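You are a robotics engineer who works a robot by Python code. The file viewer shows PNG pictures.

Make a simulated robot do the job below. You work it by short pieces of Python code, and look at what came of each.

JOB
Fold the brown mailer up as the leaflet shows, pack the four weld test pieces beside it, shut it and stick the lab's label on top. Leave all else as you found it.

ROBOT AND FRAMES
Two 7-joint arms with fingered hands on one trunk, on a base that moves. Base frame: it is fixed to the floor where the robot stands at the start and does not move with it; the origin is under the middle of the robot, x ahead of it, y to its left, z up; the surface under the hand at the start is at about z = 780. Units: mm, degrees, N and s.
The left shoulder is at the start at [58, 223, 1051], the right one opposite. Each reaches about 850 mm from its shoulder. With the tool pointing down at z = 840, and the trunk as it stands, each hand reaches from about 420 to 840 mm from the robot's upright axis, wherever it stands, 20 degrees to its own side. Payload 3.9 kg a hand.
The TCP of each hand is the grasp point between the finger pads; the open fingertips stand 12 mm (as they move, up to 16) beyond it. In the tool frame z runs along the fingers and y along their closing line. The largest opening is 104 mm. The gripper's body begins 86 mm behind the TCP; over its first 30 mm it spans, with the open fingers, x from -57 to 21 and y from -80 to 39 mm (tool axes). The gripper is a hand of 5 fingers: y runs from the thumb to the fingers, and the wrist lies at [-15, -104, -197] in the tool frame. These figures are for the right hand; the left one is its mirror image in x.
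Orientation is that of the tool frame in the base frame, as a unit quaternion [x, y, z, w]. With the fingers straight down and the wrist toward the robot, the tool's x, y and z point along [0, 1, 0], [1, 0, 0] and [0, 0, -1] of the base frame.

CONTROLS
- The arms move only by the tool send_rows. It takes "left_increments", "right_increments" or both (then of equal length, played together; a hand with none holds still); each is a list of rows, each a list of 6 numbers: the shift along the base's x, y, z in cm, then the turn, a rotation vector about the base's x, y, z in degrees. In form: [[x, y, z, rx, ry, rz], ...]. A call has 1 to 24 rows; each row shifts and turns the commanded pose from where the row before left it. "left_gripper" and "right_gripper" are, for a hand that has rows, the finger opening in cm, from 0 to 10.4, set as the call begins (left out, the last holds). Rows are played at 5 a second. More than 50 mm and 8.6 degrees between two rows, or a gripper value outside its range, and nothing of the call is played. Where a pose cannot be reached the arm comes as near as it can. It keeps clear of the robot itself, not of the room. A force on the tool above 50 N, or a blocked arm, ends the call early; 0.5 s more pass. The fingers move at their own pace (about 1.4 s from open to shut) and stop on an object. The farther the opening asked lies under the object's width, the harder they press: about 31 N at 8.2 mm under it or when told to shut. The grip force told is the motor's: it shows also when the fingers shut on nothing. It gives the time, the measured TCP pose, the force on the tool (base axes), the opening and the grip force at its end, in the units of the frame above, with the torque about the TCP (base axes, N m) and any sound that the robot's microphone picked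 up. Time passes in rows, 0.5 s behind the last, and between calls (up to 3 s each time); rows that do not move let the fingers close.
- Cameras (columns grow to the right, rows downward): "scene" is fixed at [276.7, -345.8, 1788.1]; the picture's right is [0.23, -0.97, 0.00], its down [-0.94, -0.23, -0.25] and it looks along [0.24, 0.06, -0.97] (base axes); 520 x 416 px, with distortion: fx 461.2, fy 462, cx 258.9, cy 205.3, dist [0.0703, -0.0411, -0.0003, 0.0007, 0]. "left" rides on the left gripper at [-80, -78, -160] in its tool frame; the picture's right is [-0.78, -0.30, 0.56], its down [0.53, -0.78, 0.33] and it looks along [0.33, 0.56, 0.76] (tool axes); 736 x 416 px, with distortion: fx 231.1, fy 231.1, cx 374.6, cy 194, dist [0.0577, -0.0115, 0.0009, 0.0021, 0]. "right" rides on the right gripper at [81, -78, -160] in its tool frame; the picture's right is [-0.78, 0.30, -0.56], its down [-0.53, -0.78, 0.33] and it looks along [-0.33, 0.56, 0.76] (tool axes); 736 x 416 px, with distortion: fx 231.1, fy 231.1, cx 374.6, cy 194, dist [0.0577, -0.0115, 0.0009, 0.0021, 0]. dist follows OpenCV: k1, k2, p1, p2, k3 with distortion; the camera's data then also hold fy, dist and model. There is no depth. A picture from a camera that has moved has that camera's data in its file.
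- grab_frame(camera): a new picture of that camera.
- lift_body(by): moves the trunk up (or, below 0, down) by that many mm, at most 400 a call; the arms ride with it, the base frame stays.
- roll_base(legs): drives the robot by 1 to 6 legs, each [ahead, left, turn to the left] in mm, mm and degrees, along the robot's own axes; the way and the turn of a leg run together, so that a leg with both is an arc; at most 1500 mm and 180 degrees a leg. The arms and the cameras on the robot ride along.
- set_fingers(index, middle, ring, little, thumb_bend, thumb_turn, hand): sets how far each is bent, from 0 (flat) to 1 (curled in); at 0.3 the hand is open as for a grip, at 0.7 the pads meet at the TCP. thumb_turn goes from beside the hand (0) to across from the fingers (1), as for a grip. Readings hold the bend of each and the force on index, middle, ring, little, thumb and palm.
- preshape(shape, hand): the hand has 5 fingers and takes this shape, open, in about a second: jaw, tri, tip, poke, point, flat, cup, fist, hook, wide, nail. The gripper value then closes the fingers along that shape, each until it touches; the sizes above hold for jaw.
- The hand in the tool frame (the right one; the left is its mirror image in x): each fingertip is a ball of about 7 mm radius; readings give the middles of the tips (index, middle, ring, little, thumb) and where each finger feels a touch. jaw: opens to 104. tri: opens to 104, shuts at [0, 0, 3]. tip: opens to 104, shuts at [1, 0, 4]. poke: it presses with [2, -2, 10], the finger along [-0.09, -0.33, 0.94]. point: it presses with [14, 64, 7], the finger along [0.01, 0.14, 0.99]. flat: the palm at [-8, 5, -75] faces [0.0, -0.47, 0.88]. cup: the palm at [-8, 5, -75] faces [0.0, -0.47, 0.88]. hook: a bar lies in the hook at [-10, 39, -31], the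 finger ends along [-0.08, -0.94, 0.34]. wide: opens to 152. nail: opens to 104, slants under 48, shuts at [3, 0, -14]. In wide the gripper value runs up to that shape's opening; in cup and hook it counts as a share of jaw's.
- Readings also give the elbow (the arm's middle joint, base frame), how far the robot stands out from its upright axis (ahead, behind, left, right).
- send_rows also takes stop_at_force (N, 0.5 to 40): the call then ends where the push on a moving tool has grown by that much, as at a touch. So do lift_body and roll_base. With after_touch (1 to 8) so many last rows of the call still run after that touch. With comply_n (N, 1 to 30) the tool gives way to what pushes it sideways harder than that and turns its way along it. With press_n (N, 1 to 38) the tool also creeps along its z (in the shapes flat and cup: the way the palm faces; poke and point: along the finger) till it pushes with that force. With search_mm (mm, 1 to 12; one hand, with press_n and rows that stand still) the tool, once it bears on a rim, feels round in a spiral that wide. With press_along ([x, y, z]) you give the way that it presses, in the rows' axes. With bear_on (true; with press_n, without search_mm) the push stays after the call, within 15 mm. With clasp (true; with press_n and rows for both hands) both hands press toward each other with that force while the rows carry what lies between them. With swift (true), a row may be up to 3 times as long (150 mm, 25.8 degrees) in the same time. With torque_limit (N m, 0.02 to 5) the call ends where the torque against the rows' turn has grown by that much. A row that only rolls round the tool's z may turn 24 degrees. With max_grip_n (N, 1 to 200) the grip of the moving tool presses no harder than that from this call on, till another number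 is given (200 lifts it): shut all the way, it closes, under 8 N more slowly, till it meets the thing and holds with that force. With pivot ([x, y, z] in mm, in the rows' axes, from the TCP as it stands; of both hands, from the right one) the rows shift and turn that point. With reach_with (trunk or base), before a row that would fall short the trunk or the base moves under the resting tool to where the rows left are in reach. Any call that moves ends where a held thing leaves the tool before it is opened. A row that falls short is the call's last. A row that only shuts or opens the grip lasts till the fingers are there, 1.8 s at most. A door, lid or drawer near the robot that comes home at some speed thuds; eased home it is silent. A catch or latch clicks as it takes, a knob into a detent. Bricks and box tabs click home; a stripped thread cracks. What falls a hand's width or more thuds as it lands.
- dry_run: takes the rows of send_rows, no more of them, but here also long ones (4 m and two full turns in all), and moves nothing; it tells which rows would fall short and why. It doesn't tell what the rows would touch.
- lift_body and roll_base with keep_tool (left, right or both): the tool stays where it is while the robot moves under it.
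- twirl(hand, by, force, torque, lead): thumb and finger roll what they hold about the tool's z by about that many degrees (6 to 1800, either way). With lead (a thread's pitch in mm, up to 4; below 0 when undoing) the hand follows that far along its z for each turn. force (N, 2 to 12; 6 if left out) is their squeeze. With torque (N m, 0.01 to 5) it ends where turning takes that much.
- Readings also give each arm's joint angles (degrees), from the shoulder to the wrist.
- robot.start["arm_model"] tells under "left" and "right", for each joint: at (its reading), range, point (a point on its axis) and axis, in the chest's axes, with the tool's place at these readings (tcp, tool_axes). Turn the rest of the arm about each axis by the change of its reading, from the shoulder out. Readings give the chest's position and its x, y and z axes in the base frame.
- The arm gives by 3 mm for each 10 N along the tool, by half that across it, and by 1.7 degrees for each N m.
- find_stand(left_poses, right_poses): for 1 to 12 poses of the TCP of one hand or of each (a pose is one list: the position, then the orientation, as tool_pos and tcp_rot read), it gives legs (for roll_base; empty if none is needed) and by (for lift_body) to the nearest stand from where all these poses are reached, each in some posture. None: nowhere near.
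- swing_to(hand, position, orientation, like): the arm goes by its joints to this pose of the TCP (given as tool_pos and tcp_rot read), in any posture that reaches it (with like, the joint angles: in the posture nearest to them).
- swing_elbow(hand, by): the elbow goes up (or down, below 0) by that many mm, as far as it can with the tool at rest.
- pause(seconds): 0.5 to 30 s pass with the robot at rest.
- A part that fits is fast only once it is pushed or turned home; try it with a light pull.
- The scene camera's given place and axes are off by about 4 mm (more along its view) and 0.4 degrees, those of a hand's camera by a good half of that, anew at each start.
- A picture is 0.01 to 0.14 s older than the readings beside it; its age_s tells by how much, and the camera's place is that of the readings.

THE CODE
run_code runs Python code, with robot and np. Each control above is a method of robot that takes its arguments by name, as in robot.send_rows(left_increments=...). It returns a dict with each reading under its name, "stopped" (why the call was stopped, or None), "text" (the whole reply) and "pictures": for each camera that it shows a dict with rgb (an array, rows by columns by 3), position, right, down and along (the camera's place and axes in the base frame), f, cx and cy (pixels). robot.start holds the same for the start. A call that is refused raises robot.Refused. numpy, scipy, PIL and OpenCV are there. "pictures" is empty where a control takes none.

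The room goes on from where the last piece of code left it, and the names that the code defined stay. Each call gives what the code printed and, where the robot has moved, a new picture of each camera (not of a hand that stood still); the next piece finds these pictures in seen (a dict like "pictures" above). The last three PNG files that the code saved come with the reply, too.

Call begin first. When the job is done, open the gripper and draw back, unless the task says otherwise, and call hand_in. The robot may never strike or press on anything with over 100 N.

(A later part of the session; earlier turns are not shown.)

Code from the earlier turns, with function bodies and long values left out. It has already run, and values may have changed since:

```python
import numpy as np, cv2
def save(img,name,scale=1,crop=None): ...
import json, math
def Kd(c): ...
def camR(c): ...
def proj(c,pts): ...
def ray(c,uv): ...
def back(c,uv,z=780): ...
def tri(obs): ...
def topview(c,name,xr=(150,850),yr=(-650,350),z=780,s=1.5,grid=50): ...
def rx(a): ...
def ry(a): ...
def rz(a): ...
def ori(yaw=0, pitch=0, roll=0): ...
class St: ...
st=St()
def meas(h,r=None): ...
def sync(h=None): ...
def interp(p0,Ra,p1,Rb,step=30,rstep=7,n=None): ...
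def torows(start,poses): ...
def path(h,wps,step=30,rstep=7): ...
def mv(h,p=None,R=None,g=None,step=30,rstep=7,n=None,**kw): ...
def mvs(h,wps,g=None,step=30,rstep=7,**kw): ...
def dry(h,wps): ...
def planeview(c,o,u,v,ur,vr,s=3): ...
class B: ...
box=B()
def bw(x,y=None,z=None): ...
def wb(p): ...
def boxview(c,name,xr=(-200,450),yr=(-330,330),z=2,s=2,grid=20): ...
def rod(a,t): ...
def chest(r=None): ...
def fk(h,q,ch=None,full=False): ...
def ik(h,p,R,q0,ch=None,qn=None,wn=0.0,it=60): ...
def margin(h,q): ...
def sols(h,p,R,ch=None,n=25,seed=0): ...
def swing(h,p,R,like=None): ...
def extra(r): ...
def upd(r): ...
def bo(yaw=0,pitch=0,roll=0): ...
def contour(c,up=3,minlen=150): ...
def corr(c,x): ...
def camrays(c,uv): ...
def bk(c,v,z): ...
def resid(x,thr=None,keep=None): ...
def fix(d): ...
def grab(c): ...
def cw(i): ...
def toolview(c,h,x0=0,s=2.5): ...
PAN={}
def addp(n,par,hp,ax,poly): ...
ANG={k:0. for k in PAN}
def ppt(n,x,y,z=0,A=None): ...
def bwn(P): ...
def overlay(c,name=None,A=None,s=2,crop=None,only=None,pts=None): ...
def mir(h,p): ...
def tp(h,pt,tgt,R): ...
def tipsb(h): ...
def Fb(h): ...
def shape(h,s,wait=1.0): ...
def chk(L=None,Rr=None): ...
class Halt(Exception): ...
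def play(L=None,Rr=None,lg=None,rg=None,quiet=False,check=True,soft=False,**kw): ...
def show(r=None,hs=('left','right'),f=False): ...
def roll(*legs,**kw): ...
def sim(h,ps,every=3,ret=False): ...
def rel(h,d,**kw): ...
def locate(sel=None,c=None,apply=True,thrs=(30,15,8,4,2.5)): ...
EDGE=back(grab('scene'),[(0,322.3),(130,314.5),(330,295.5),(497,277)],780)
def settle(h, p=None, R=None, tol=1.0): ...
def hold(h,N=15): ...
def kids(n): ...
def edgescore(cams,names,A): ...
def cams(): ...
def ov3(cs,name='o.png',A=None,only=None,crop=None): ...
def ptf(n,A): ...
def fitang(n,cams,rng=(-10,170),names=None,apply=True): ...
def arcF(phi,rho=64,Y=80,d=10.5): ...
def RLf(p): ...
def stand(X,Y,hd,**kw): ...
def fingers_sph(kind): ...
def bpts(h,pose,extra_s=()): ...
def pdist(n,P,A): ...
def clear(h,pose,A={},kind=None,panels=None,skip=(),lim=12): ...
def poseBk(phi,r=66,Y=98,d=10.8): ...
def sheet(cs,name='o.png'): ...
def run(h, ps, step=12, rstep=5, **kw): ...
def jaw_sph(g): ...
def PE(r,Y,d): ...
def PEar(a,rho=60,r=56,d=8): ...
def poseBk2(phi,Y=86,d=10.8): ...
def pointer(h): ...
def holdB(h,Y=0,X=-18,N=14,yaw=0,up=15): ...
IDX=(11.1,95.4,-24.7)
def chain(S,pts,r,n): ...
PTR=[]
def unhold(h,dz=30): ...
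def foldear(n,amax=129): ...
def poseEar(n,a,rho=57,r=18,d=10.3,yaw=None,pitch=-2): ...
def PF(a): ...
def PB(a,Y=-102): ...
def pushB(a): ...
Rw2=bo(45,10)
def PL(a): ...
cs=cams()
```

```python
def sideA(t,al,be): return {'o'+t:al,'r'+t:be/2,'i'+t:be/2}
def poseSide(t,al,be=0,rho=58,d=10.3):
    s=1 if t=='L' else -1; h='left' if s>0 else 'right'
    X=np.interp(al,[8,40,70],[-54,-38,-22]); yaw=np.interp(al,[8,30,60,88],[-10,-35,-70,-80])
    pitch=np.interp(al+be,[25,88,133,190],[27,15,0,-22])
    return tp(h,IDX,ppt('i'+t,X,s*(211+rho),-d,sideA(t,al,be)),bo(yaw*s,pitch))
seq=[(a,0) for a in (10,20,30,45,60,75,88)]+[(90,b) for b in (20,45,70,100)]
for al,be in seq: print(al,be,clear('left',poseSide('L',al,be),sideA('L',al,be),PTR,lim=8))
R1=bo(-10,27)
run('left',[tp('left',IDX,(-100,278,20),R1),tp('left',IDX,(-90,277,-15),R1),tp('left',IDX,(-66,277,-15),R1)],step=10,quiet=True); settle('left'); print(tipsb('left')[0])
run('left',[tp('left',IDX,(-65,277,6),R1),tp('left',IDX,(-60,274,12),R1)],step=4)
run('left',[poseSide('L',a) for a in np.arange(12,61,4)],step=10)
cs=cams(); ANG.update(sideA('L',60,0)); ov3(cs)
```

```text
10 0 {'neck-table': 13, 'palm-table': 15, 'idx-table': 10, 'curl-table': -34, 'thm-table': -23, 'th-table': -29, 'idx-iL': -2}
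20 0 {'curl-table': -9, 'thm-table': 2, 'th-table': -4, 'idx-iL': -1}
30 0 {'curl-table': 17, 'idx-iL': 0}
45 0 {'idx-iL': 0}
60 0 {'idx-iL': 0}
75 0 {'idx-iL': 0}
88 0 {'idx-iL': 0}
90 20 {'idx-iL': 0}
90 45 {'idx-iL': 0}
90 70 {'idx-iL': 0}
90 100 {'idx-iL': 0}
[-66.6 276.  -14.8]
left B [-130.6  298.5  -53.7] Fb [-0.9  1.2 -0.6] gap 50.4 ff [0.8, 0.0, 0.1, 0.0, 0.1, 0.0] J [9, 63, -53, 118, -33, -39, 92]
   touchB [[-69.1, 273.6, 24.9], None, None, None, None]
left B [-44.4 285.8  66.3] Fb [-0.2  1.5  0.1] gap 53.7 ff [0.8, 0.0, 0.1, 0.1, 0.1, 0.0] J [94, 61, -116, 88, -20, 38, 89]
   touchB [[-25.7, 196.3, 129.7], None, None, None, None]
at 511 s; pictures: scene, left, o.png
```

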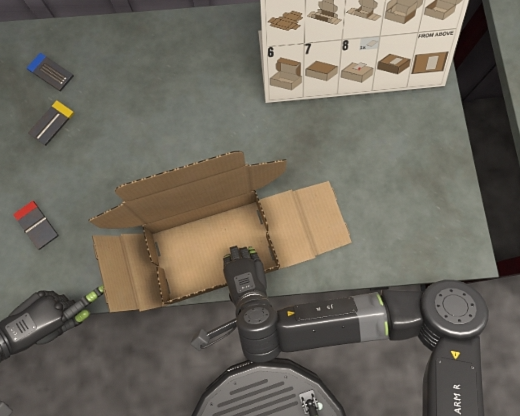

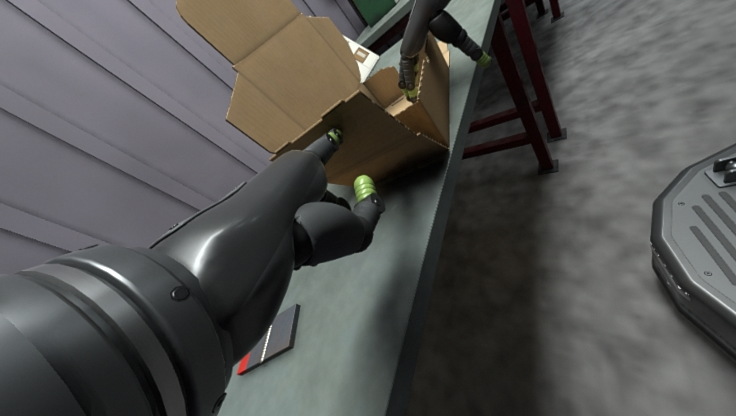

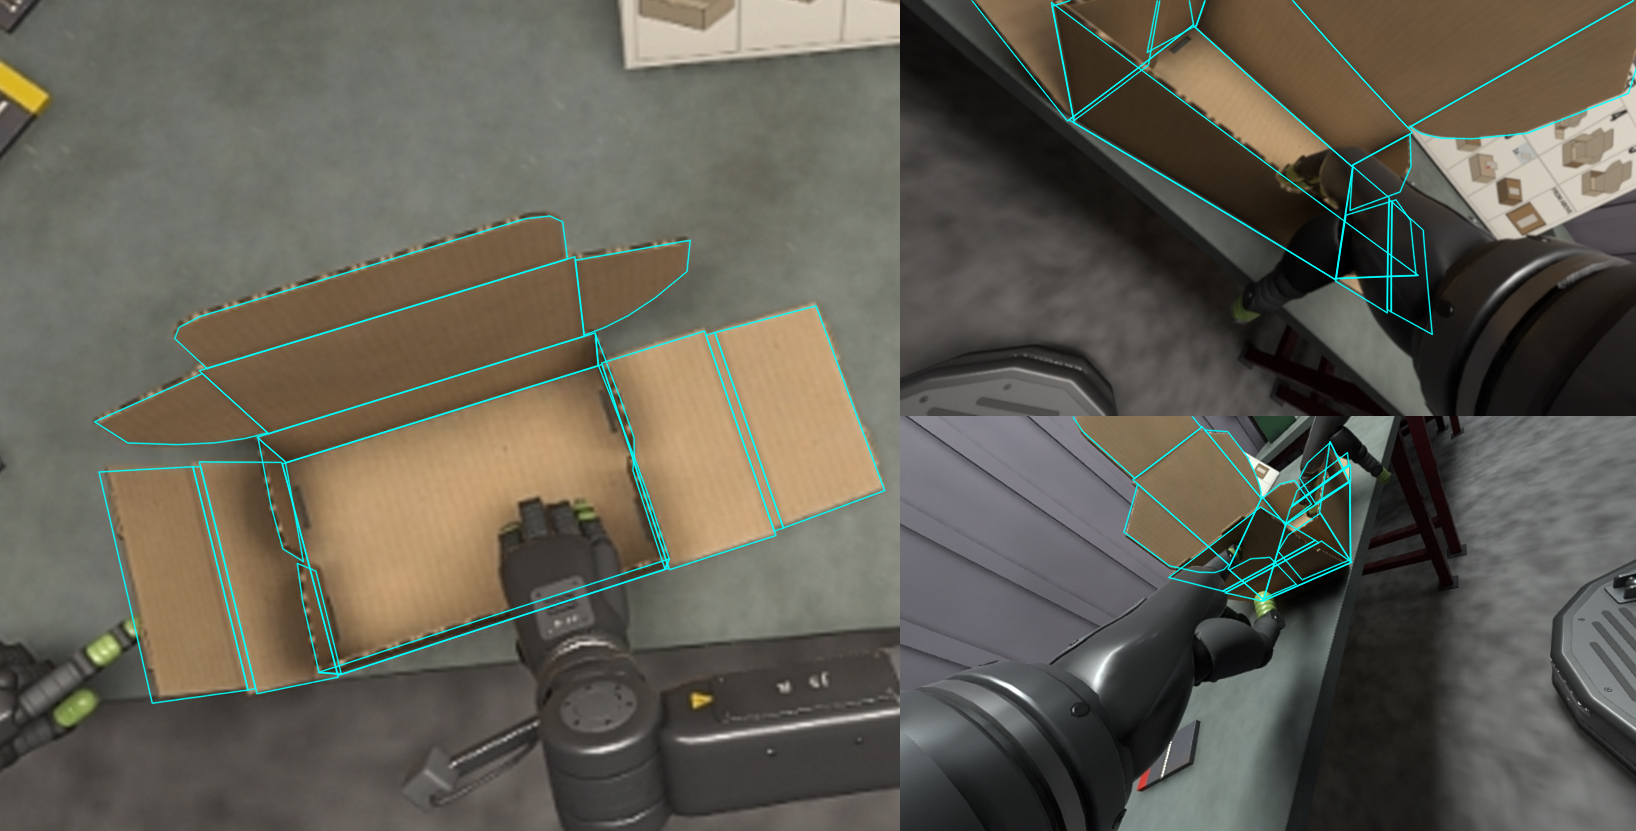

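```python
show(f=True)
run('left',[poseSide('L',a) for a in list(np.arange(64,89,4))+[90]],step=8); c1=cams(); ANG.update(sideA('L',89,2)); ov3(c1,'o1.png')
run('left',[poseSide('L',90,b) for b in np.arange(5,51,5)],step=6); show(f=True)
cs=cams(); ANG.update(sideA('L',90,50)); ov3(cs)
```

```text
left B [-44.4 285.8  66.3] Fb [-0.2  1.5  0.1] gap 53.7 ff [0.8, 0.0, 0.1, 0.1, 0.1, 0.0] J [94, 61, -116, 88, -20, 38, 89]
   tipsB [[-24.6, 205.0, 127.0], [-44.9, 314.4, 117.1], [-31.9, 323.6, 122.5], [-21.0, 328.5, 125.8], [-53.0, 260.9, 102.5]] elb [-340.  551.  346.]
   touchB [[-25.7, 196.3, 129.7], None, None, None, None]
right B [-80.1 -32.   13.8] Fb [-2.8 -1.2 15.7] gap 101.3 ff [0.0, 16.1, 0.1, 0.1, 0.0, 0.1] J [68, 34, -89, 114, 28, -82, 84]
   tipsB [[-21.1, -25.6, 12.7], [-22.0, -43.2, 10.1], [-20.8, -59.4, 14.9], [-23.1, -74.9, 33.3], [-140.1, -31.7, 11.7]] elb [-255. -341.  241.]
   touchB [None, [-18.3, -41.3, 3.1], None, None, None]
left B [-26.7 222.3 100.7] Fb [-0.2  0.3 -0.2] gap 47.8 ff [0.6, 0.1, 0.1, 0.1, 0.0, 0.0] J [102, 49, -119, 85, -26, 43, 98]
   touchB [[-14.7, 131.6, 142.8], None, None, None, None]
left B [-29.  180.3 115.1] Fb [1.9 1.  2.6] gap 46.2 ff [2.4, 0.2, 0.0, 0.0, 0.0, 0.0] J [113, 35, -128, 87, -40, 41, 122]
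   touchB [[-23.4, 81.1, 127.6], None, None, None, None]
left B [-29.  180.3 115.1] Fb [1.9 1.  2.6] gap 46.2 ff [2.4, 0.2, 0.0, 0.0, 0.0, 0.0] J [113, 35, -128, 87, -40, 41, 122]
   tipsB [[-20.5, 89.0, 130.5], [-20.8, 187.2, 172.4], [-6.0, 191.7, 179.0], [5.9, 193.2, 182.4], [-39.7, 145.1, 140.6]] elb [-249.  447.  438.]
   touchB [[-23.4, 81.1, 127.6], None, None, None, None]
right B [-80.1 -32.1  14. ] Fb [-3.6 -0.3 15.8] gap 101.4 ff [0.0, 16.6, 0.0, 0.0, 0.0, 0.0] J [68, 34, -89, 113, 28, -81, 84]
   tipsB [[-21.2, -25.5, 12.8], [-22.0, -43.1, 10.2], [-20.7, -59.3, 15.0], [-23.0, -74.8, 33.5], [-140.2, -32.0, 12.0]] elb [-253. -340.  239.]
   touchB [None, [-17.9, -41.1, 3.5], None, None, None]
at 517 s; pictures: scene, left, o1.png, o.png
```

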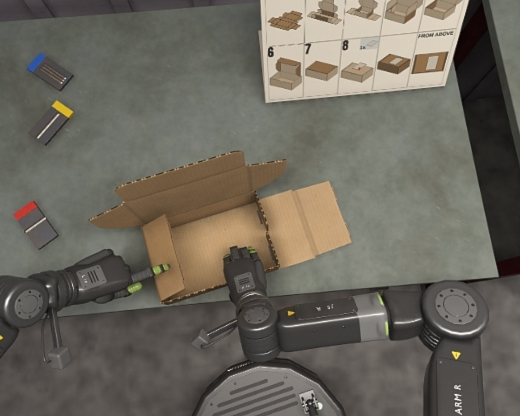

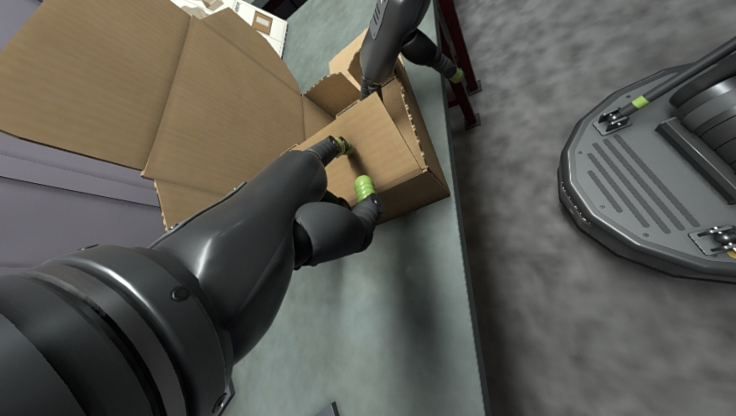

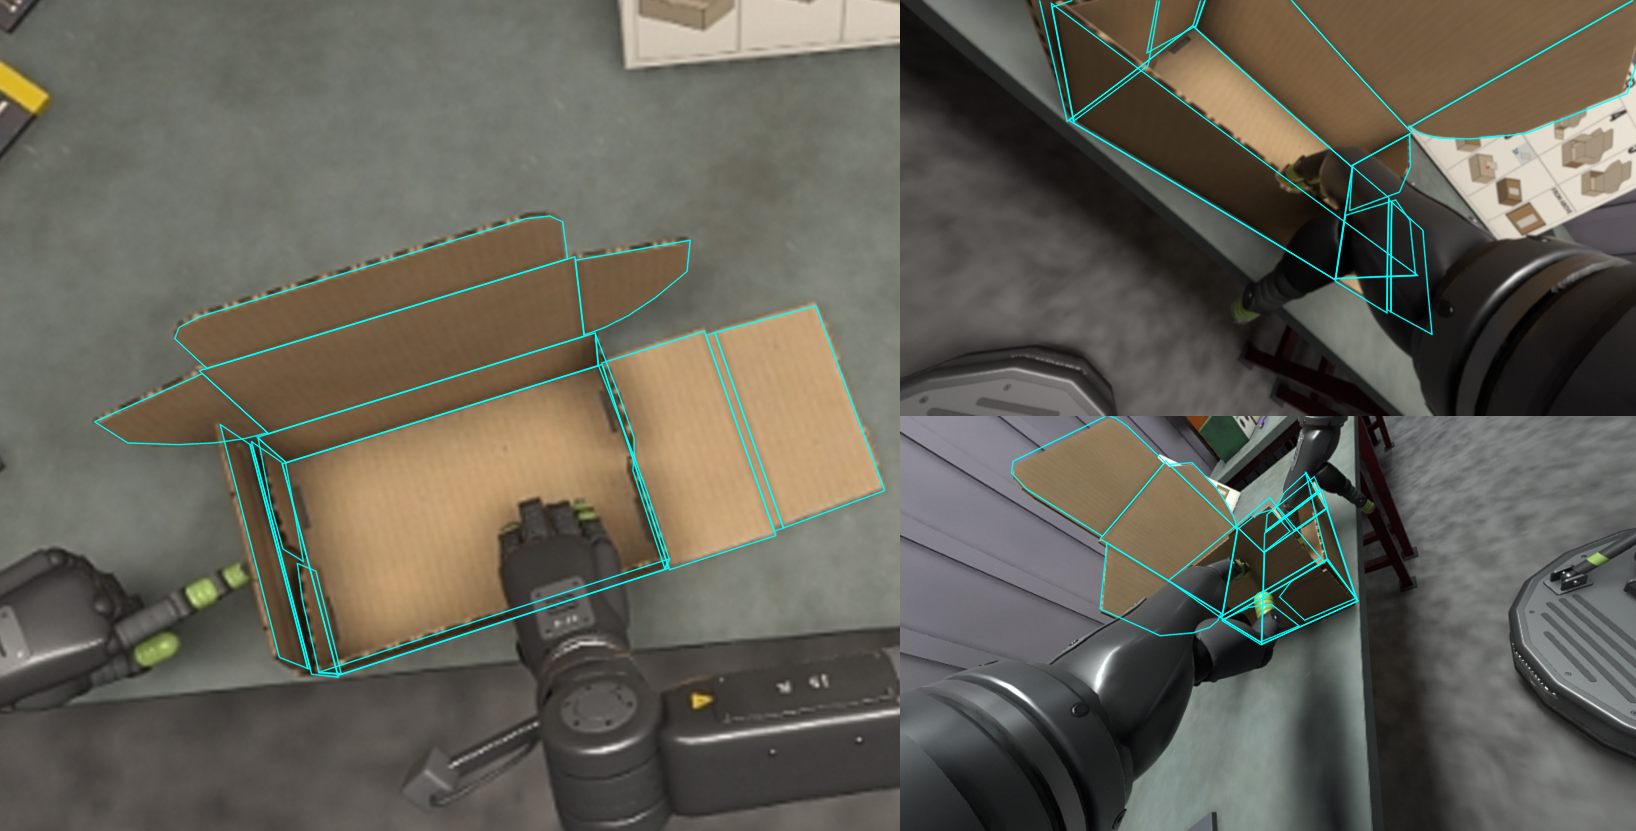

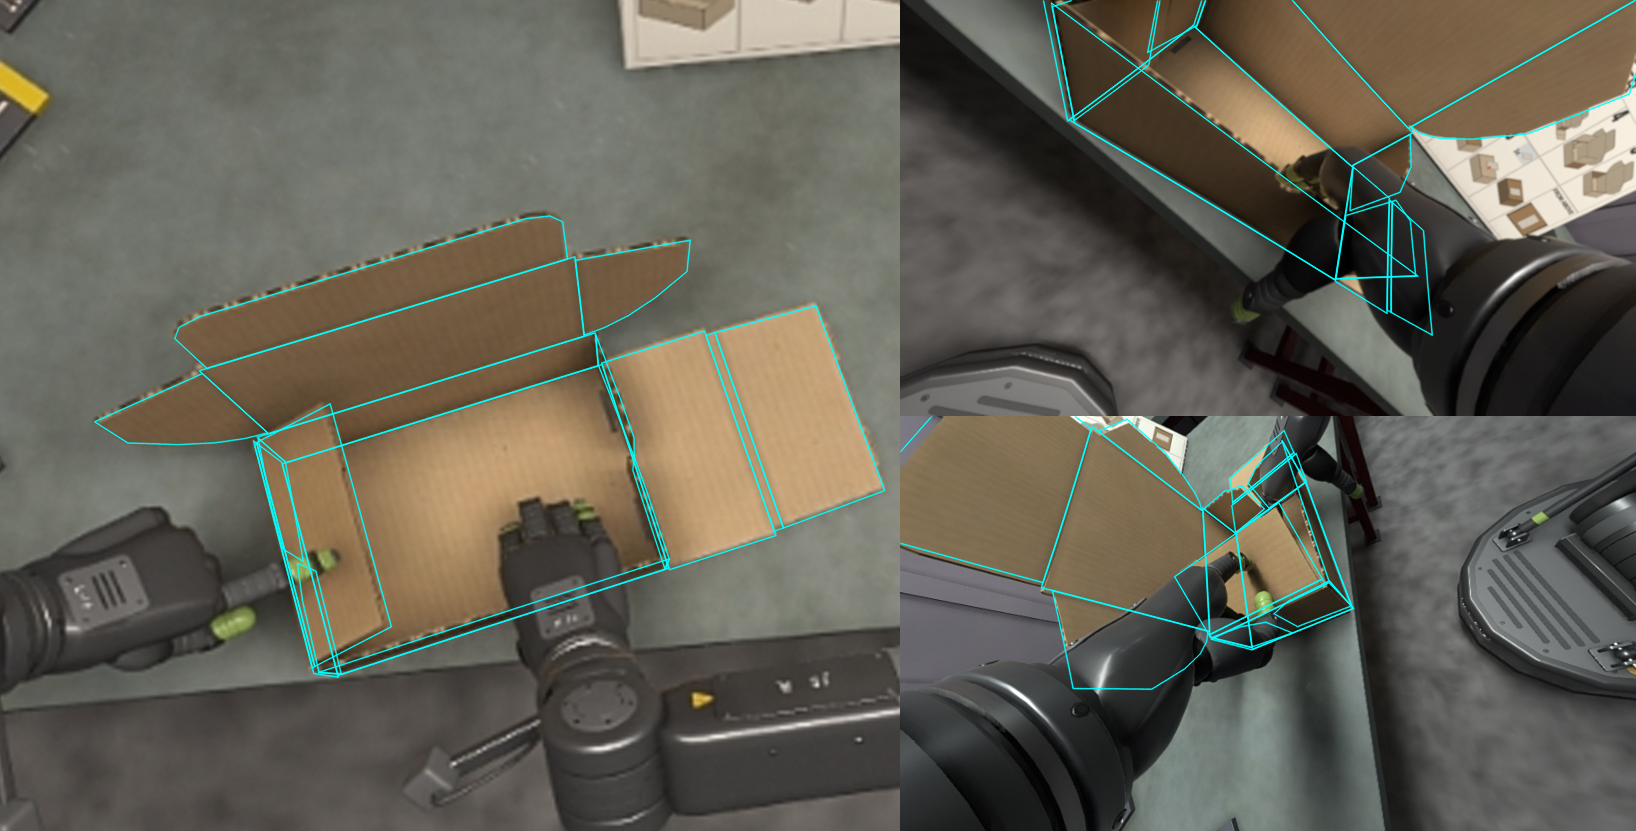

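```python
run('left',[poseSide('L',90,b) for b in np.arange(55,106,5)],step=6); show(f=True)
cs=cams(); ANG.update(sideA('L',90,102)); ov3(cs,'o1.png')
run('left',[poseSide('L',90,b) for b in np.arange(98,40,-8)]+[poseSide('L',a,b) for a,b in ((80,40),(70,38),(60,35),(50,30),(40,25))],step=8); upd(robot.pause(seconds=1))
cs=cams()
def fitside(t,cs,ar=(35,92),br=(0,120)):
    best=[]
    for al in np.arange(ar[0],ar[1],2.):
        for be in np.arange(br[0],br[1],3.): best.append((edgescore(cs,['o'+t,'i'+t],{**ANG,**sideA(t,al,be)}),al,be))
    best.sort(reverse=True); print([(int(s),a,b) for s,a,b in best[:4]]); ANG.update(sideA(t,*best[0][1:])); return best[0][1:]
fitside('L',cs,(40,80),(15,80)); ov3(cs)
```

```text
left B [-28.9 158.1  94.8] Fb [-1.7 -1.4  1.9] gap 45.9 ff [2.5, 0.0, 0.0, 0.1, 0.0, 0.1] J [114, 20, -132, 82, -52, 49, 141]
   touchB [[-14.4, 71.1, 73.6], None, None, None, None]
left B [-28.9 158.1  94.8] Fb [-1.7 -1.4  1.9] gap 45.9 ff [2.5, 0.0, 0.0, 0.1, 0.0, 0.1] J [114, 20, -132, 82, -52, 49, 141]
   tipsB [[-14.4, 69.1, 78.5], [-17.2, 145.9, 150.6], [-2.0, 148.2, 157.4], [10.1, 148.6, 160.4], [-38.4, 116.4, 107.9]] elb [-215.  370.  455.]
   touchB [[-14.4, 71.1, 73.6], None, None, None, None]
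right B [-79.6 -32.5  14. ] Fb [-2.6  1.  14.9] gap 101.4 ff [0.0, 15.1, 0.0, 0.1, 0.1, 0.0] J [68, 34, -89, 114, 29, -82, 84]
   tipsB [[-20.7, -25.9, 12.8], [-21.5, -43.5, 10.2], [-20.3, -59.7, 15.0], [-22.5, -75.2, 33.5], [-139.7, -32.4, 12.0]] elb [-252. -337.  238.]
   touchB [None, [-17.6, -41.1, 2.9], None, None, None]
left B [-87.5 291.8  52.9] Fb [0.4 0.9 0.3] gap 51.9 ff [0.1, 0.0, 0.1, 0.0, 0.0, 0.0] J [103, 71, -131, 112, -49, 4, 126]
[(4252, np.float64(64.0), np.float64(66.0)), (3823, np.float64(64.0), np.float64(69.0)), (3706, np.float64(64.0), np.float64(63.0)), (3686, np.float64(66.0), np.float64(66.0))]
at 530 s; pictures: scene, left, o1.png, o.png
```

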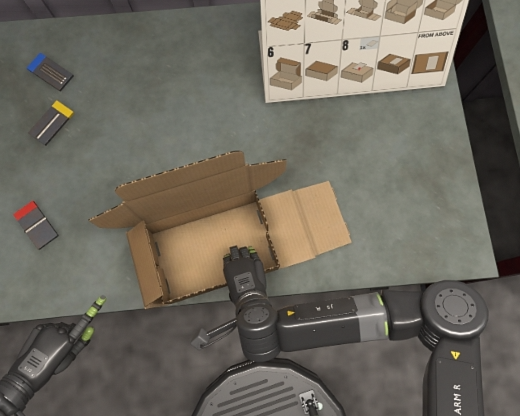

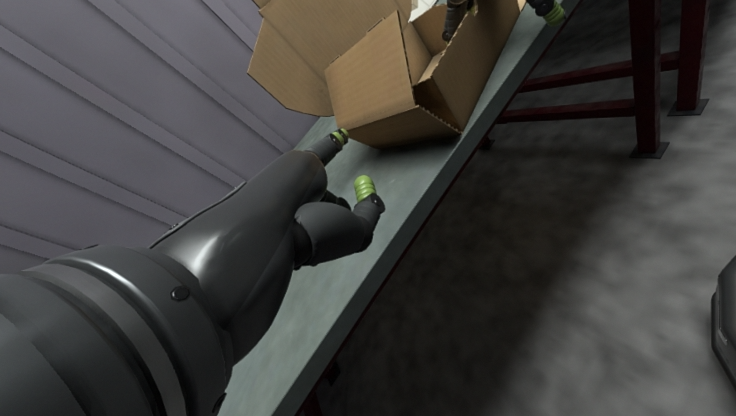

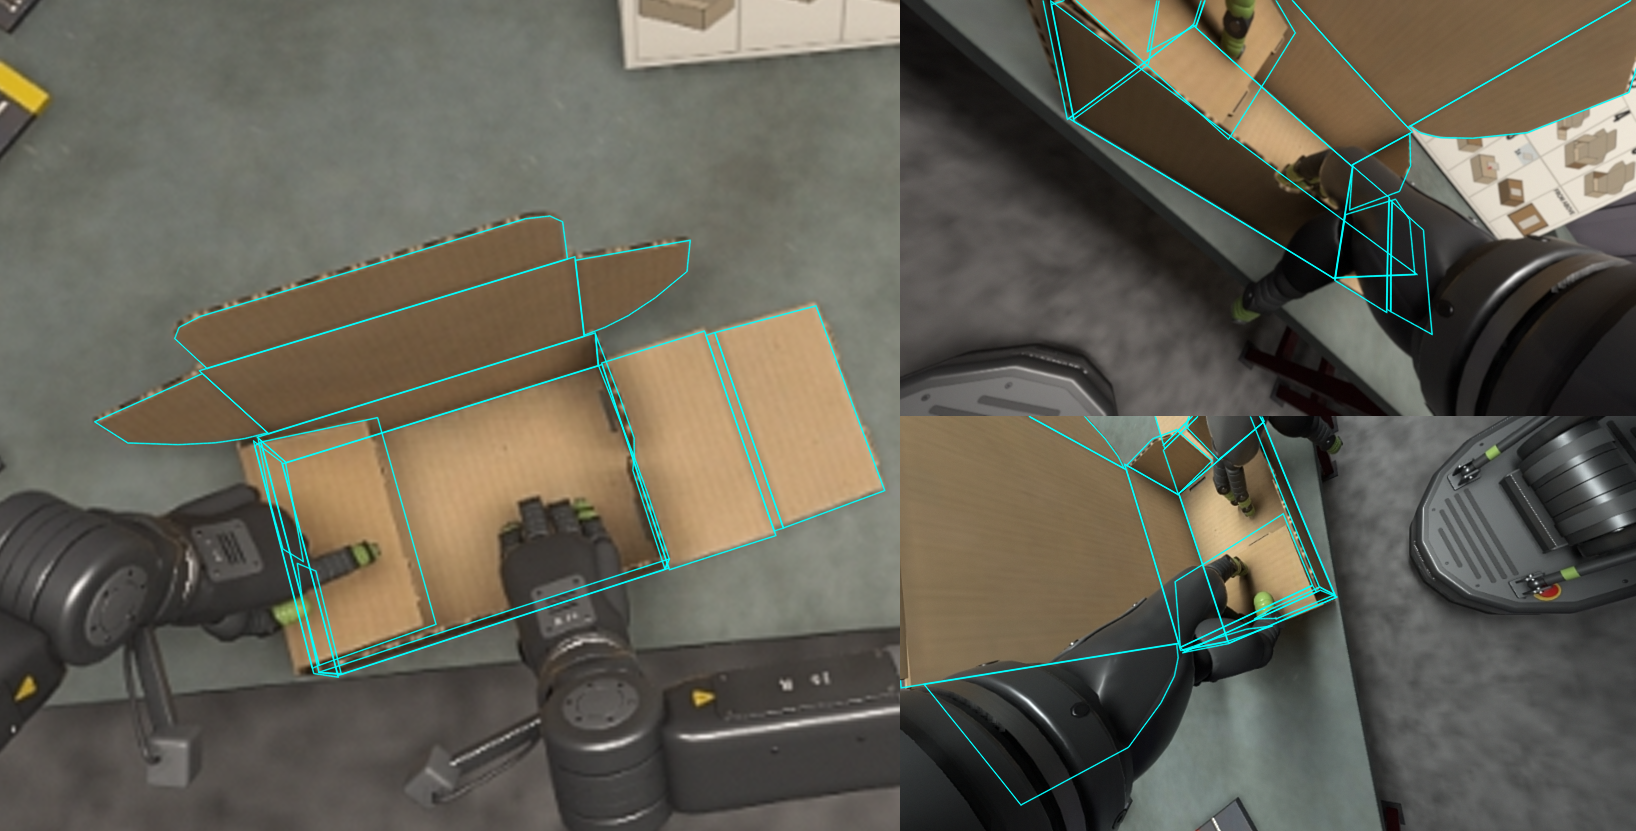

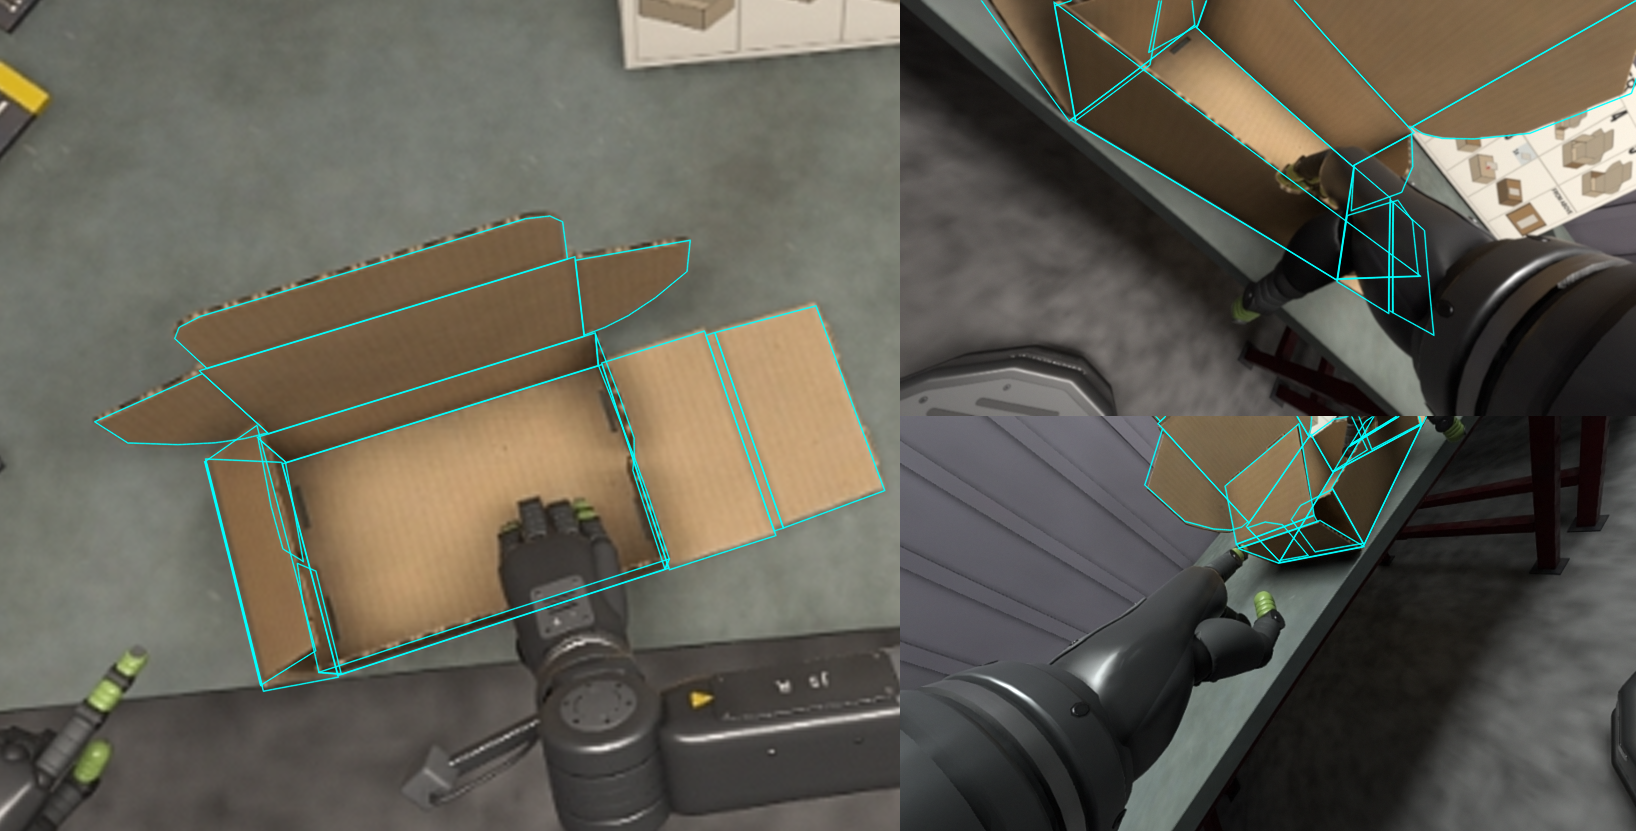

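```python
def ptf(n,A):
    if n is None: return np.eye(3),np.array([0,0,1.4])
    par,hp,ax,_=PAN[n]; R,t=ptf(par,A); Ri=rod(ax,math.radians(A.get(n,0)))
    return R@Ri,R@(hp-Ri@hp)+t
def pdist(n,P,A):
    R,t=ptf(n,{**ANG,**A}); Q=(P-t)@R; poly=PAN[n][3][:,:2].astype(np.float32)
    d2=np.array([max(0,-cv2.pointPolygonTest(poly,(float(q[0]),float(q[1])),True)) for q in Q]); dz=np.maximum(np.abs(Q[:,2])-1.4,0)
    return np.hypot(d2,dz)
def jawSide(t,al,be,g=None,rho=58,X=-10,pitch=None):
    s=1 if t=='L' else -1; h='left' if s>0 else 'right'
    Pf=ppt('i'+t,X,s*(211+rho),-8.9,sideA(t,al,be)); Pt=np.array([X,s*132.5,min(64,Pf[2])])
    if pitch is None: pitch=math.degrees(math.atan2(Pf[2]-Pt[2],abs(Pt[1]-Pf[1])))
    g0=np.linalg.norm(Pf-Pt)-15; g=g0 if g is None else g
    return tp(h,(0,g/2+7.3,4),Pf,bo(-90*s,pitch)),g0,pitch
for be in (90,105,120,135,150,165,180):
    w,g,pi=jawSide('L',90,be); print(be,round(g),round(pi),np.round(wb(w[0])),clear('left',w,sideA('L',90,be),jaw_sph(g),lim=5))
for al,be in ((58,60),(64,66),(77,66),(90,66),(90,80)):
    w,g,pi=jawSide('L',al,be,g=90,pitch=22); print(al,be,np.round(wb(w[0])),clear('left',w,sideA('L',max(al,64),max(be,66)),jaw_sph(90),lim=5))
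w=jawSide('L',50,55,g=90,pitch=22)[0]; w=(w[0]+[0,0,30],w[1]); print(wb(w[0]))
for q,pts in sols('left',*w)[:4]: print(np.round(q),np.round(wb(pts[3])))
```

```text
90 64 24 [-10.  98.  84.] {'th-eFL': 4, 'th-oL': 0, 'idx-iL': 0, 'mid-iL': 0, 'ring-iL': 4}
105 60 12 [-10.  96.  76.] {'th-eFL': 4, 'th-oL': 0, 'th-rL': 4, 'idx-iL': 0, 'mid-iL': 0, 'ring-iL': 4}
120 55 0 [-10.  97.  68.] {'th-eFL': 4, 'th-oL': -1, 'th-rL': 1, 'idx-iL': 0, 'mid-iL': 0, 'ring-iL': 3}
135 48 0 [-10. 101.  54.] {'th-eFL': 4, 'th-oL': -1, 'th-rL': 4, 'idx-iL': 0, 'mid-iL': 0, 'ring-iL': 3}
150 38 0 [-10. 106.  42.] {'th-eFL': 4, 'th-oL': 0, 'idx-iL': 0, 'mid-iL': 0, 'ring-iL': 2}
165 25 0 [-10. 112.  34.] {'th-eFL': 4, 'th-oL': 0, 'idx-iL': -1, 'mid-iL': -1, 'ring-iL': 1, 'lit-iL': 4}
180 10 0 [-10. 120.  28.] {'idx-eFL': 2, 'mid-eFL': 4, 'th-eFL': 4, 'th-oL': 0, 'idx-iL': -1, 'mid-iL': -1, 'ring-iL': -1, 'lit-iL': -1}
58 60 [-10. 197. 117.] {}
64 66 [-10. 177. 115.] {'idx-iL': 1, 'mid-iL': 1, 'ring-iL': 4}
77 66 [-10. 148. 113.] {'idx-iL': 1, 'mid-iL': 1, 'ring-iL': 4}
90 66 [-10. 120. 104.] {'idx-iL': 1, 'mid-iL': 1, 'ring-iL': 5}
90 80 [-10. 113.  91.] {'idx-iL': 0, 'mid-iL': 0, 'ring-iL': 4}
[-10.         220.15625089 142.72766995]
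[ 79.  45. -77.  71. -44.  69. 102.] [-279.  496.  298.]
[ 59.  35. -36.  71. 107. -86. -68.] [-282.  455.  212.]
[112. -10. 139.  71.  93. 101.  40.] [-200.  232.  443.]
[ 103.  -17.  120.   71.  -70. -113. -138.] [-198.  195.  397.]
at 530 s; pictures: none, as the robot has not moved
```

```python
run('left',[(bw(-130,400,230),bo(-50,15))],step=30,rstep=7,quiet=True)
shape('left','jaw',0)
so=sols('left',bw(-130,400,230),bo(-50,15)); print([np.round(q).tolist() for q,_ in so])
swing('left',bw(-130,400,230),bo(-50,15),like=[60,70,-35,110,95,-75,-10])
run('left',[w],step=30,rstep=7,lg=90); settle('left'); show(hs=('left',),f=True)
cs=cams(); fitside('L',cs,(55,75),(55,80)); ov3(cs)
```

```text
[[41.0, 94.0, -34.0, 111.0, -53.0, 50.0, 137.0], [58.0, 93.0, -49.0, 111.0, 125.0, -51.0, -42.0], [11.0, 72.0, 14.0, 111.0, 106.0, -71.0, -31.0], [-8.0, 84.0, 23.0, 111.0, -63.0, 59.0, 144.0], [2.0, 121.0, -16.0, 111.0, -5.0, 35.0, 99.0], [134.0, -3.0, 122.0, 111.0, -91.0, -95.0, -145.0], [-9.0, 139.0, -23.0, 111.0, -145.0, -40.0, -115.0]]
left B [-129.7  400.3  229.4] Fb [-0.1 -0.2 -0.8] gap 95.5 ff [0.0, 0.1, 0.0, 0.0, 0.0, 0.0] J [93, 92, -84, 111, 124, -52, -42]
  J [93.3, 92.2, -84.3, 110.6, 123.7, -52.1, -41.7]
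left B [-11.1 221.1 143.6] Fb [-0.2 -0.2  0.3] gap 90.7 ff [0.0, 0.1, 0.1, 0.0, 0.0, 0.0] J [81, 46, -83, 71, 141, -67, -81]
left B [-11.9 220.5 140.5] Fb [-0.5 -1.   0.3] gap 90.7 ff [0.1, 0.1, 0.1, 0.1, 0.0, 0.0] J [81, 46, -83, 71, 141, -67, -81]
   tipsB [[-18.3, 170.5, 156.8], [-1.6, 171.3, 156.2], [16.6, 171.6, 160.0], [30.3, 180.2, 174.1], [-12.6, 268.4, 117.8]] elb [-277.  496.  314.]
[(3879, np.float64(65.0), np.float64(64.0)), (3872, np.float64(65.0), np.float64(67.0)), (3699, np.float64(67.0), np.float64(61.0)), (3676, np.float64(65.0), np.float64(61.0))]
at 543 s; pictures: scene, left, o.png
```

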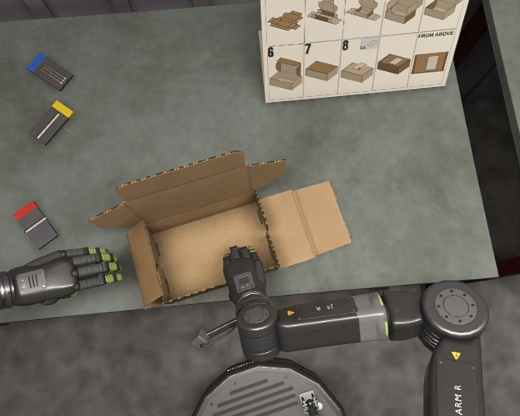

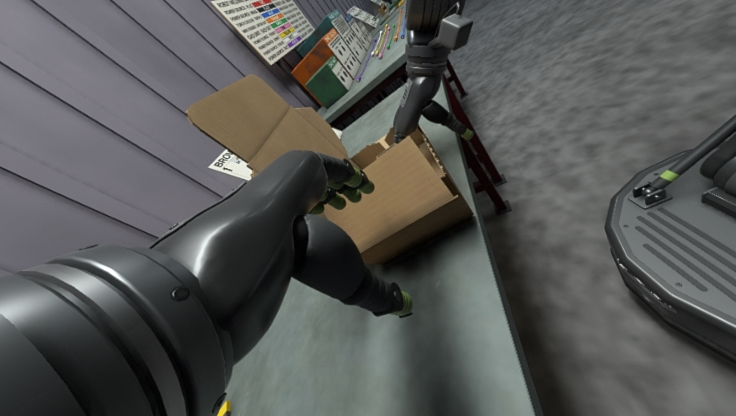

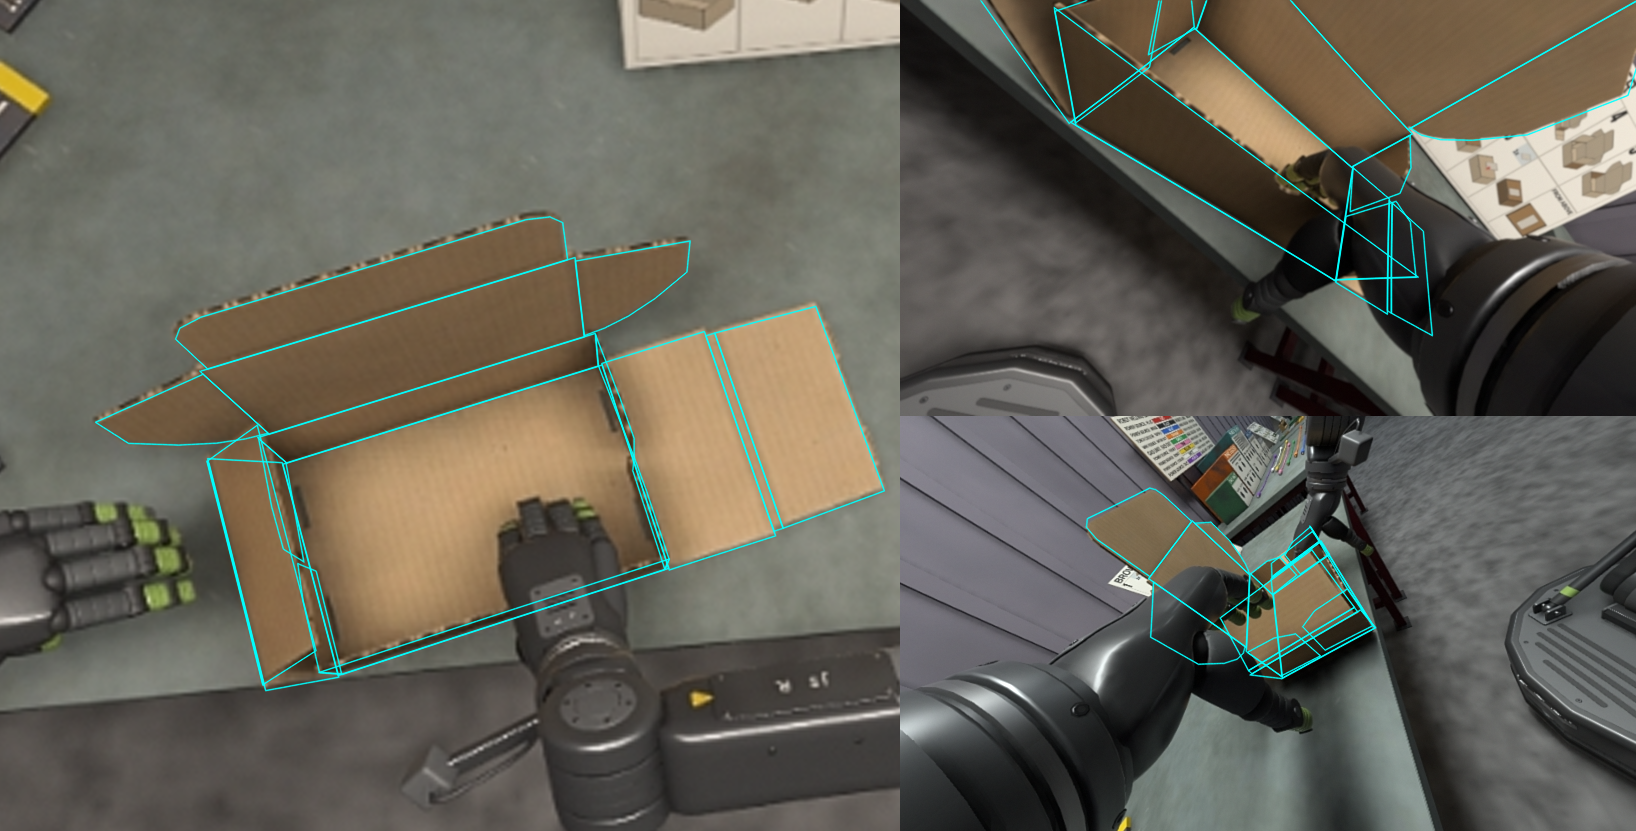

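```python
def rollover1(t):
    h='left' if t=='L' else 'right'; gk='lg' if t=='L' else 'rg'
    run(h,[jawSide(t,al,be,g=90,pitch=24)[0] for al,be in ((58,60),(64,66),(77,66),(89,68),(90,80),(90,88))],step=5)
    w,g,pi=jawSide(t,90,90); run(h,[w+(4,)],**{gk:g+1})
    for be in (105,120,135):
        w,g,pi=jawSide(t,90,be); run(h,[w+(5,)],**{gk:g}); 
        if np.linalg.norm(Fb(h))>9: raise Halt('force')
rollover1('L'); show(f=True)
cs=cams(); fitside('L',cs,(80,93),(120,150)); ov3(cs)
```

```text
left B [-10.1 107.5  80. ] Fb [-0.1  0.1  0.7] gap 90.2 ff [0.0, 0.9, 0.0, 0.1, 0.0, 0.0] J [75, 35, -85, 70, 139, -54, -81]
   touchB [None, [3.5, 53.8, 90.9], None, None, None]
left B [-10.9 100.5  80.5] Fb [-0.3  4.3 -0.2] gap 53.6 ff [1.0, 0.0, 0.1, 0.1, 4.5, 0.1] J [76, 34, -87, 70, 140, -53, -80]
   touchB [[-20.5, 68.4, 82.7], None, None, None, [-10.1, 124.6, 63.2]]
  off cmd left [-2.3  1.9 -3.4] 0.5
left B [-9.1 96.8 75.4] Fb [-0.7 -0.8  0.9] gap 60.4 ff [0.0, 1.1, 0.1, 0.0, 0.0, 0.0] J [83, 31, -94, 72, 131, -51, -69]
   touchB [None, [3.1, 58.0, 71.2], None, None, None]
left B [-9.7 96.8 68.2] Fb [-0.   1.9  2. ] gap 49.8 ff [0.0, 1.0, 0.0, 0.0, 2.3, 0.0] J [90, 26, -103, 73, 124, -51, -59]
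   touchB [None, [3.9, 65.5, 57.0], None, None, [-10.3, 125.3, 64.6]]
left B [-11.   98.9  54.8] Fb [1.3 0.2 3.6] gap 49.8 ff [1.2, 0.2, 0.8, 0.0, 1.5, 0.1] J [89, 26, -103, 72, 124, -51, -60]
   touchB [[-17.2, 71.5, 46.5], None, [20.2, 71.5, 46.9], None, [-10.6, 125.3, 50.9]]
left B [-11.   98.9  54.8] Fb [1.3 0.2 3.6] gap 49.8 ff [1.2, 0.2, 0.8, 0.0, 1.5, 0.1] J [89, 26, -103, 72, 124, -51, -60]
   tipsB [[-16.7, 68.4, 50.4], [-0.5, 65.8, 51.7], [16.6, 71.2, 54.3], [31.2, 69.4, 66.6], [-10.6, 132.3, 51.2]] elb [-210.  400.  334.]
   touchB [[-17.2, 71.5, 46.5], None, [20.2, 71.5, 46.9], None, [-10.6, 125.3, 50.9]]
right B [-80.5 -29.9  13. ] Fb [-1.3  0.1 15.2] gap 101.1 ff [0.0, 15.9, 0.0, 0.0, 0.1, 0.0] J [68, 34, -89, 113, 28, -81, 84]
   tipsB [[-21.6, -23.2, 11.8], [-21.4, -40.9, 9.5], [-21.1, -57.0, 13.9], [-23.3, -72.6, 32.4], [-140.6, -29.8, 11.1]] elb [-255. -338.  239.]
   touchB [None, [-18.7, -39.0, 2.2], None, None, None]
[(3748, np.float64(90.0), np.float64(129.0)), (3722, np.float64(90.0), np.float64(126.0)), (3709, np.float64(88.0), np.float64(126.0)), (3697, np.float64(88.0), np.float64(123.0))]
at 555 s; pictures: scene, left, o.png
```

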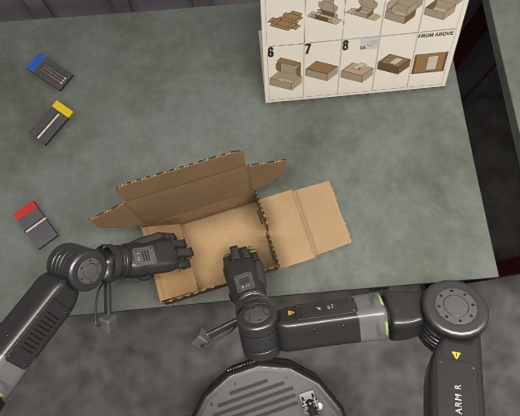

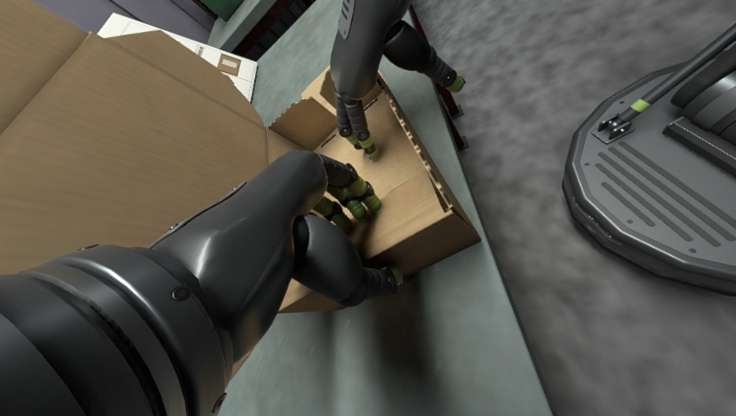

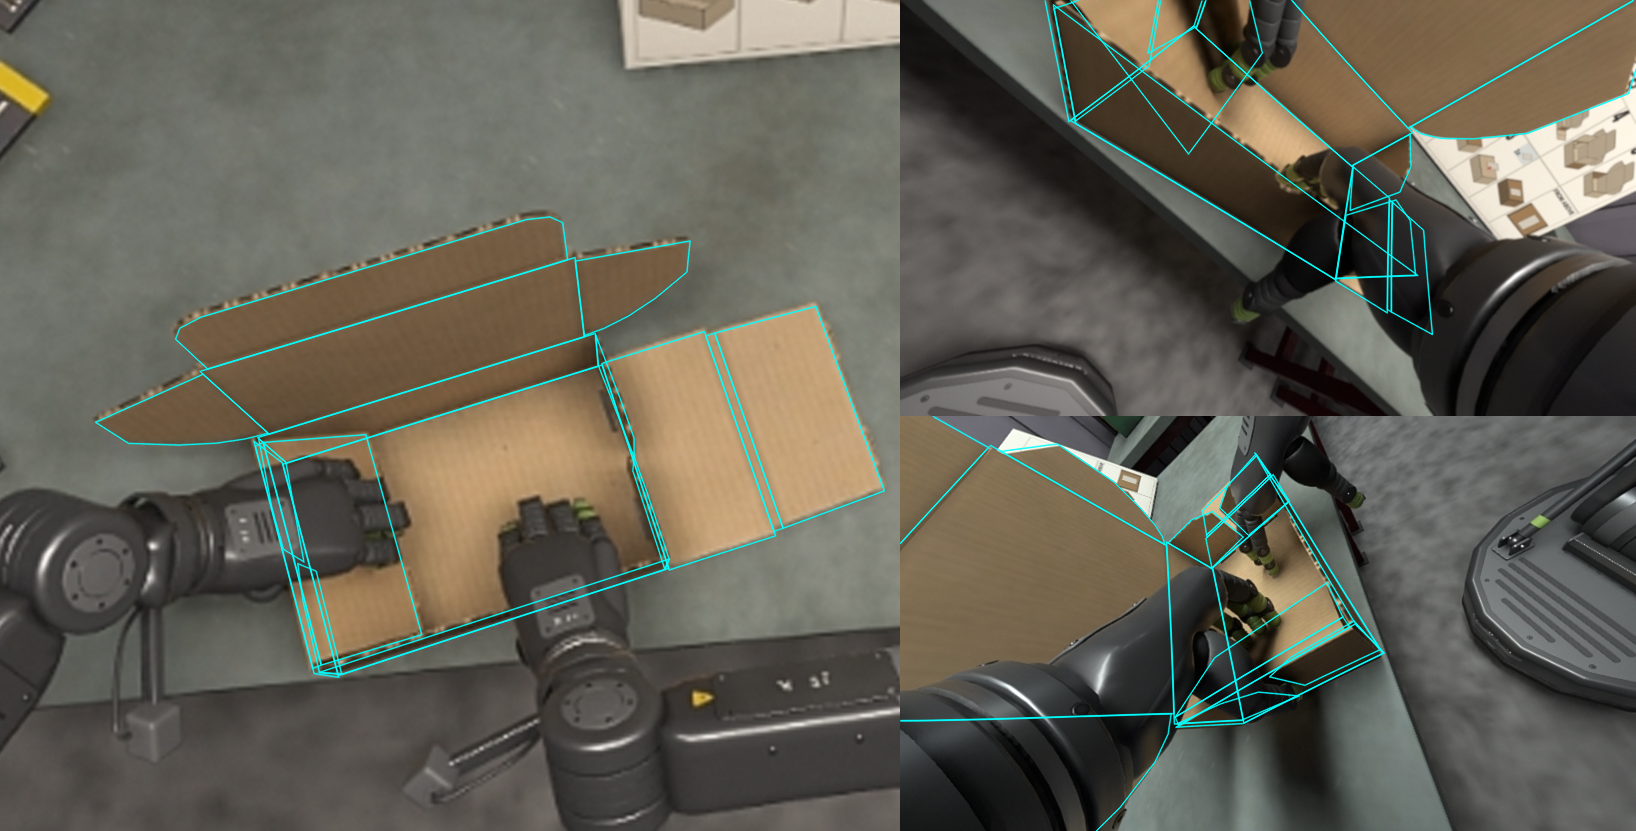

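```python
def rollover2(t):
    h='left' if t=='L' else 'right'; gk='lg' if t=='L' else 'rg'
    for be in (148,160,170,180):
        w,g,pi=jawSide(t,90,be); r=run(h,[w+(5,)],**{gk:g},max_grip_n=12)
        if np.linalg.norm(Fb(h))>12: raise Halt('force')
rollover2('L'); show(f=True)
cs=cams(); ANG.update(sideA('L',90,180)); ov3(cs); print(st.r['text'][-600:])
```

```text
left B [-10.3 105.3  44.2] Fb [0.4 1.3 3.6] gap 37.3 ff [1.6, 0.3, 0.0, 0.0, 2.5, 0.1] J [88, 27, -103, 72, 123, -51, -61]
   touchB [[-16.8, 86.2, 36.7], None, None, None, [-10.3, 125.7, 40.6]]
left B [-10.8 110.3  36.7] Fb [0.1 2.6 3. ] gap 28.6 ff [1.1, 0.1, 0.5, 0.0, 2.7, 0.0] J [87, 27, -102, 71, 123, -51, -62]
   touchB [[-16.8, 94.9, 30.8], None, [17.0, 97.4, 34.2], None, [-11.4, 126.8, 33.8]]
left B [-11.6 113.4  32.6] Fb [ 1.7 -1.   5.3] gap 24.4 ff [7.3, 3.0, 1.2, 0.0, 9.3, 0.0] J [86, 27, -102, 71, 123, -51, -62]
   touchB [[-16.5, 99.8, 26.7], [-0.2, 99.5, 27.7], [15.3, 100.6, 30.6], None, [-11.0, 126.4, 30.6]]
left B [-10.8 114.   32.5] Fb [ 3.1 -5.1  7. ] gap 24.0 ff [8.7, 3.5, 2.3, 0.0, 7.9, 0.0] J [86, 28, -102, 71, 123, -51, -63]
   touchB [[-16.6, 99.7, 27.2], [0.5, 100.1, 27.2], [16.0, 99.8, 30.8], None, [-10.4, 124.7, 29.9]]
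  off cmd left [ 2.2 -5.2  4.1] 0.7
left B [-10.8 114.   32.5] Fb [ 3.1 -5.1  7. ] gap 24.0 ff [8.7, 3.5, 2.3, 0.0, 7.9, 0.0] J [86, 28, -102, 71, 123, -51, -63]
   tipsB [[-16.1, 95.1, 27.9], [0.5, 94.4, 30.5], [15.7, 94.4, 33.1], [31.8, 97.6, 44.4], [-11.2, 130.3, 30.0]] elb [-215.  407.  315.]
   touchB [[-16.6, 99.7, 27.2], [0.5, 100.1, 27.2], [16.0, 99.8, 30.8], None, [-10.4, 124.7, 29.9]]
right B [-80.8 -30.7  15. ] Fb [-0.6  1.1 16.2] gap 101.3 ff [0.1, 16.4, 0.1, 0.1, 0.0, 0.0] J [68, 34, -89, 113, 28, -81, 84]
   tipsB [[-21.9, -24.0, 13.9], [-21.5, -41.9, 10.6], [-21.3, -57.8, 16.0], [-23.6, -73.4, 34.4], [-140.9, -30.6, 13.0]] elb [-255. -339.  242.]
   touchB [None, [-18.8, -39.5, 3.4], None, None, None]
.0, 0.0]
right_fingertips: [[6.6, 58.9, 1.3], [-11.3, 59.2, 4.6], [-27.2, 59.4, -0.7], [-42.8, 57.2, -19.1], [0.1, -60.1, 1.8]]
right_touch: [-, [-8.9, 61.9, 11.9], -, -, -]
right_joint angles: [68.0, 33.8, -88.8, 113.0, 28.1, -81.2, 84.2]
right_elbow: [347.0, -631.8, 1021.8]
left joints allow a turn about the tool's z of: [60.0, -30.0]
trunk travel left (down, up): [-260.0, 131.0]
robot x, y, heading: [-94.0, -447.2, 30.9]
stands out: [599.0, 390.0, 432.0, 451.0]
chest position: [-105.7, -453.4, 1144.8]
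chest axes: [[0.8528, 0.5183, -0.064], [-0.5194, 0.8546, 0.0005], [0.055, 0.0328, 0.9979]]
at 561 s; pictures: scene, left, o.png
```

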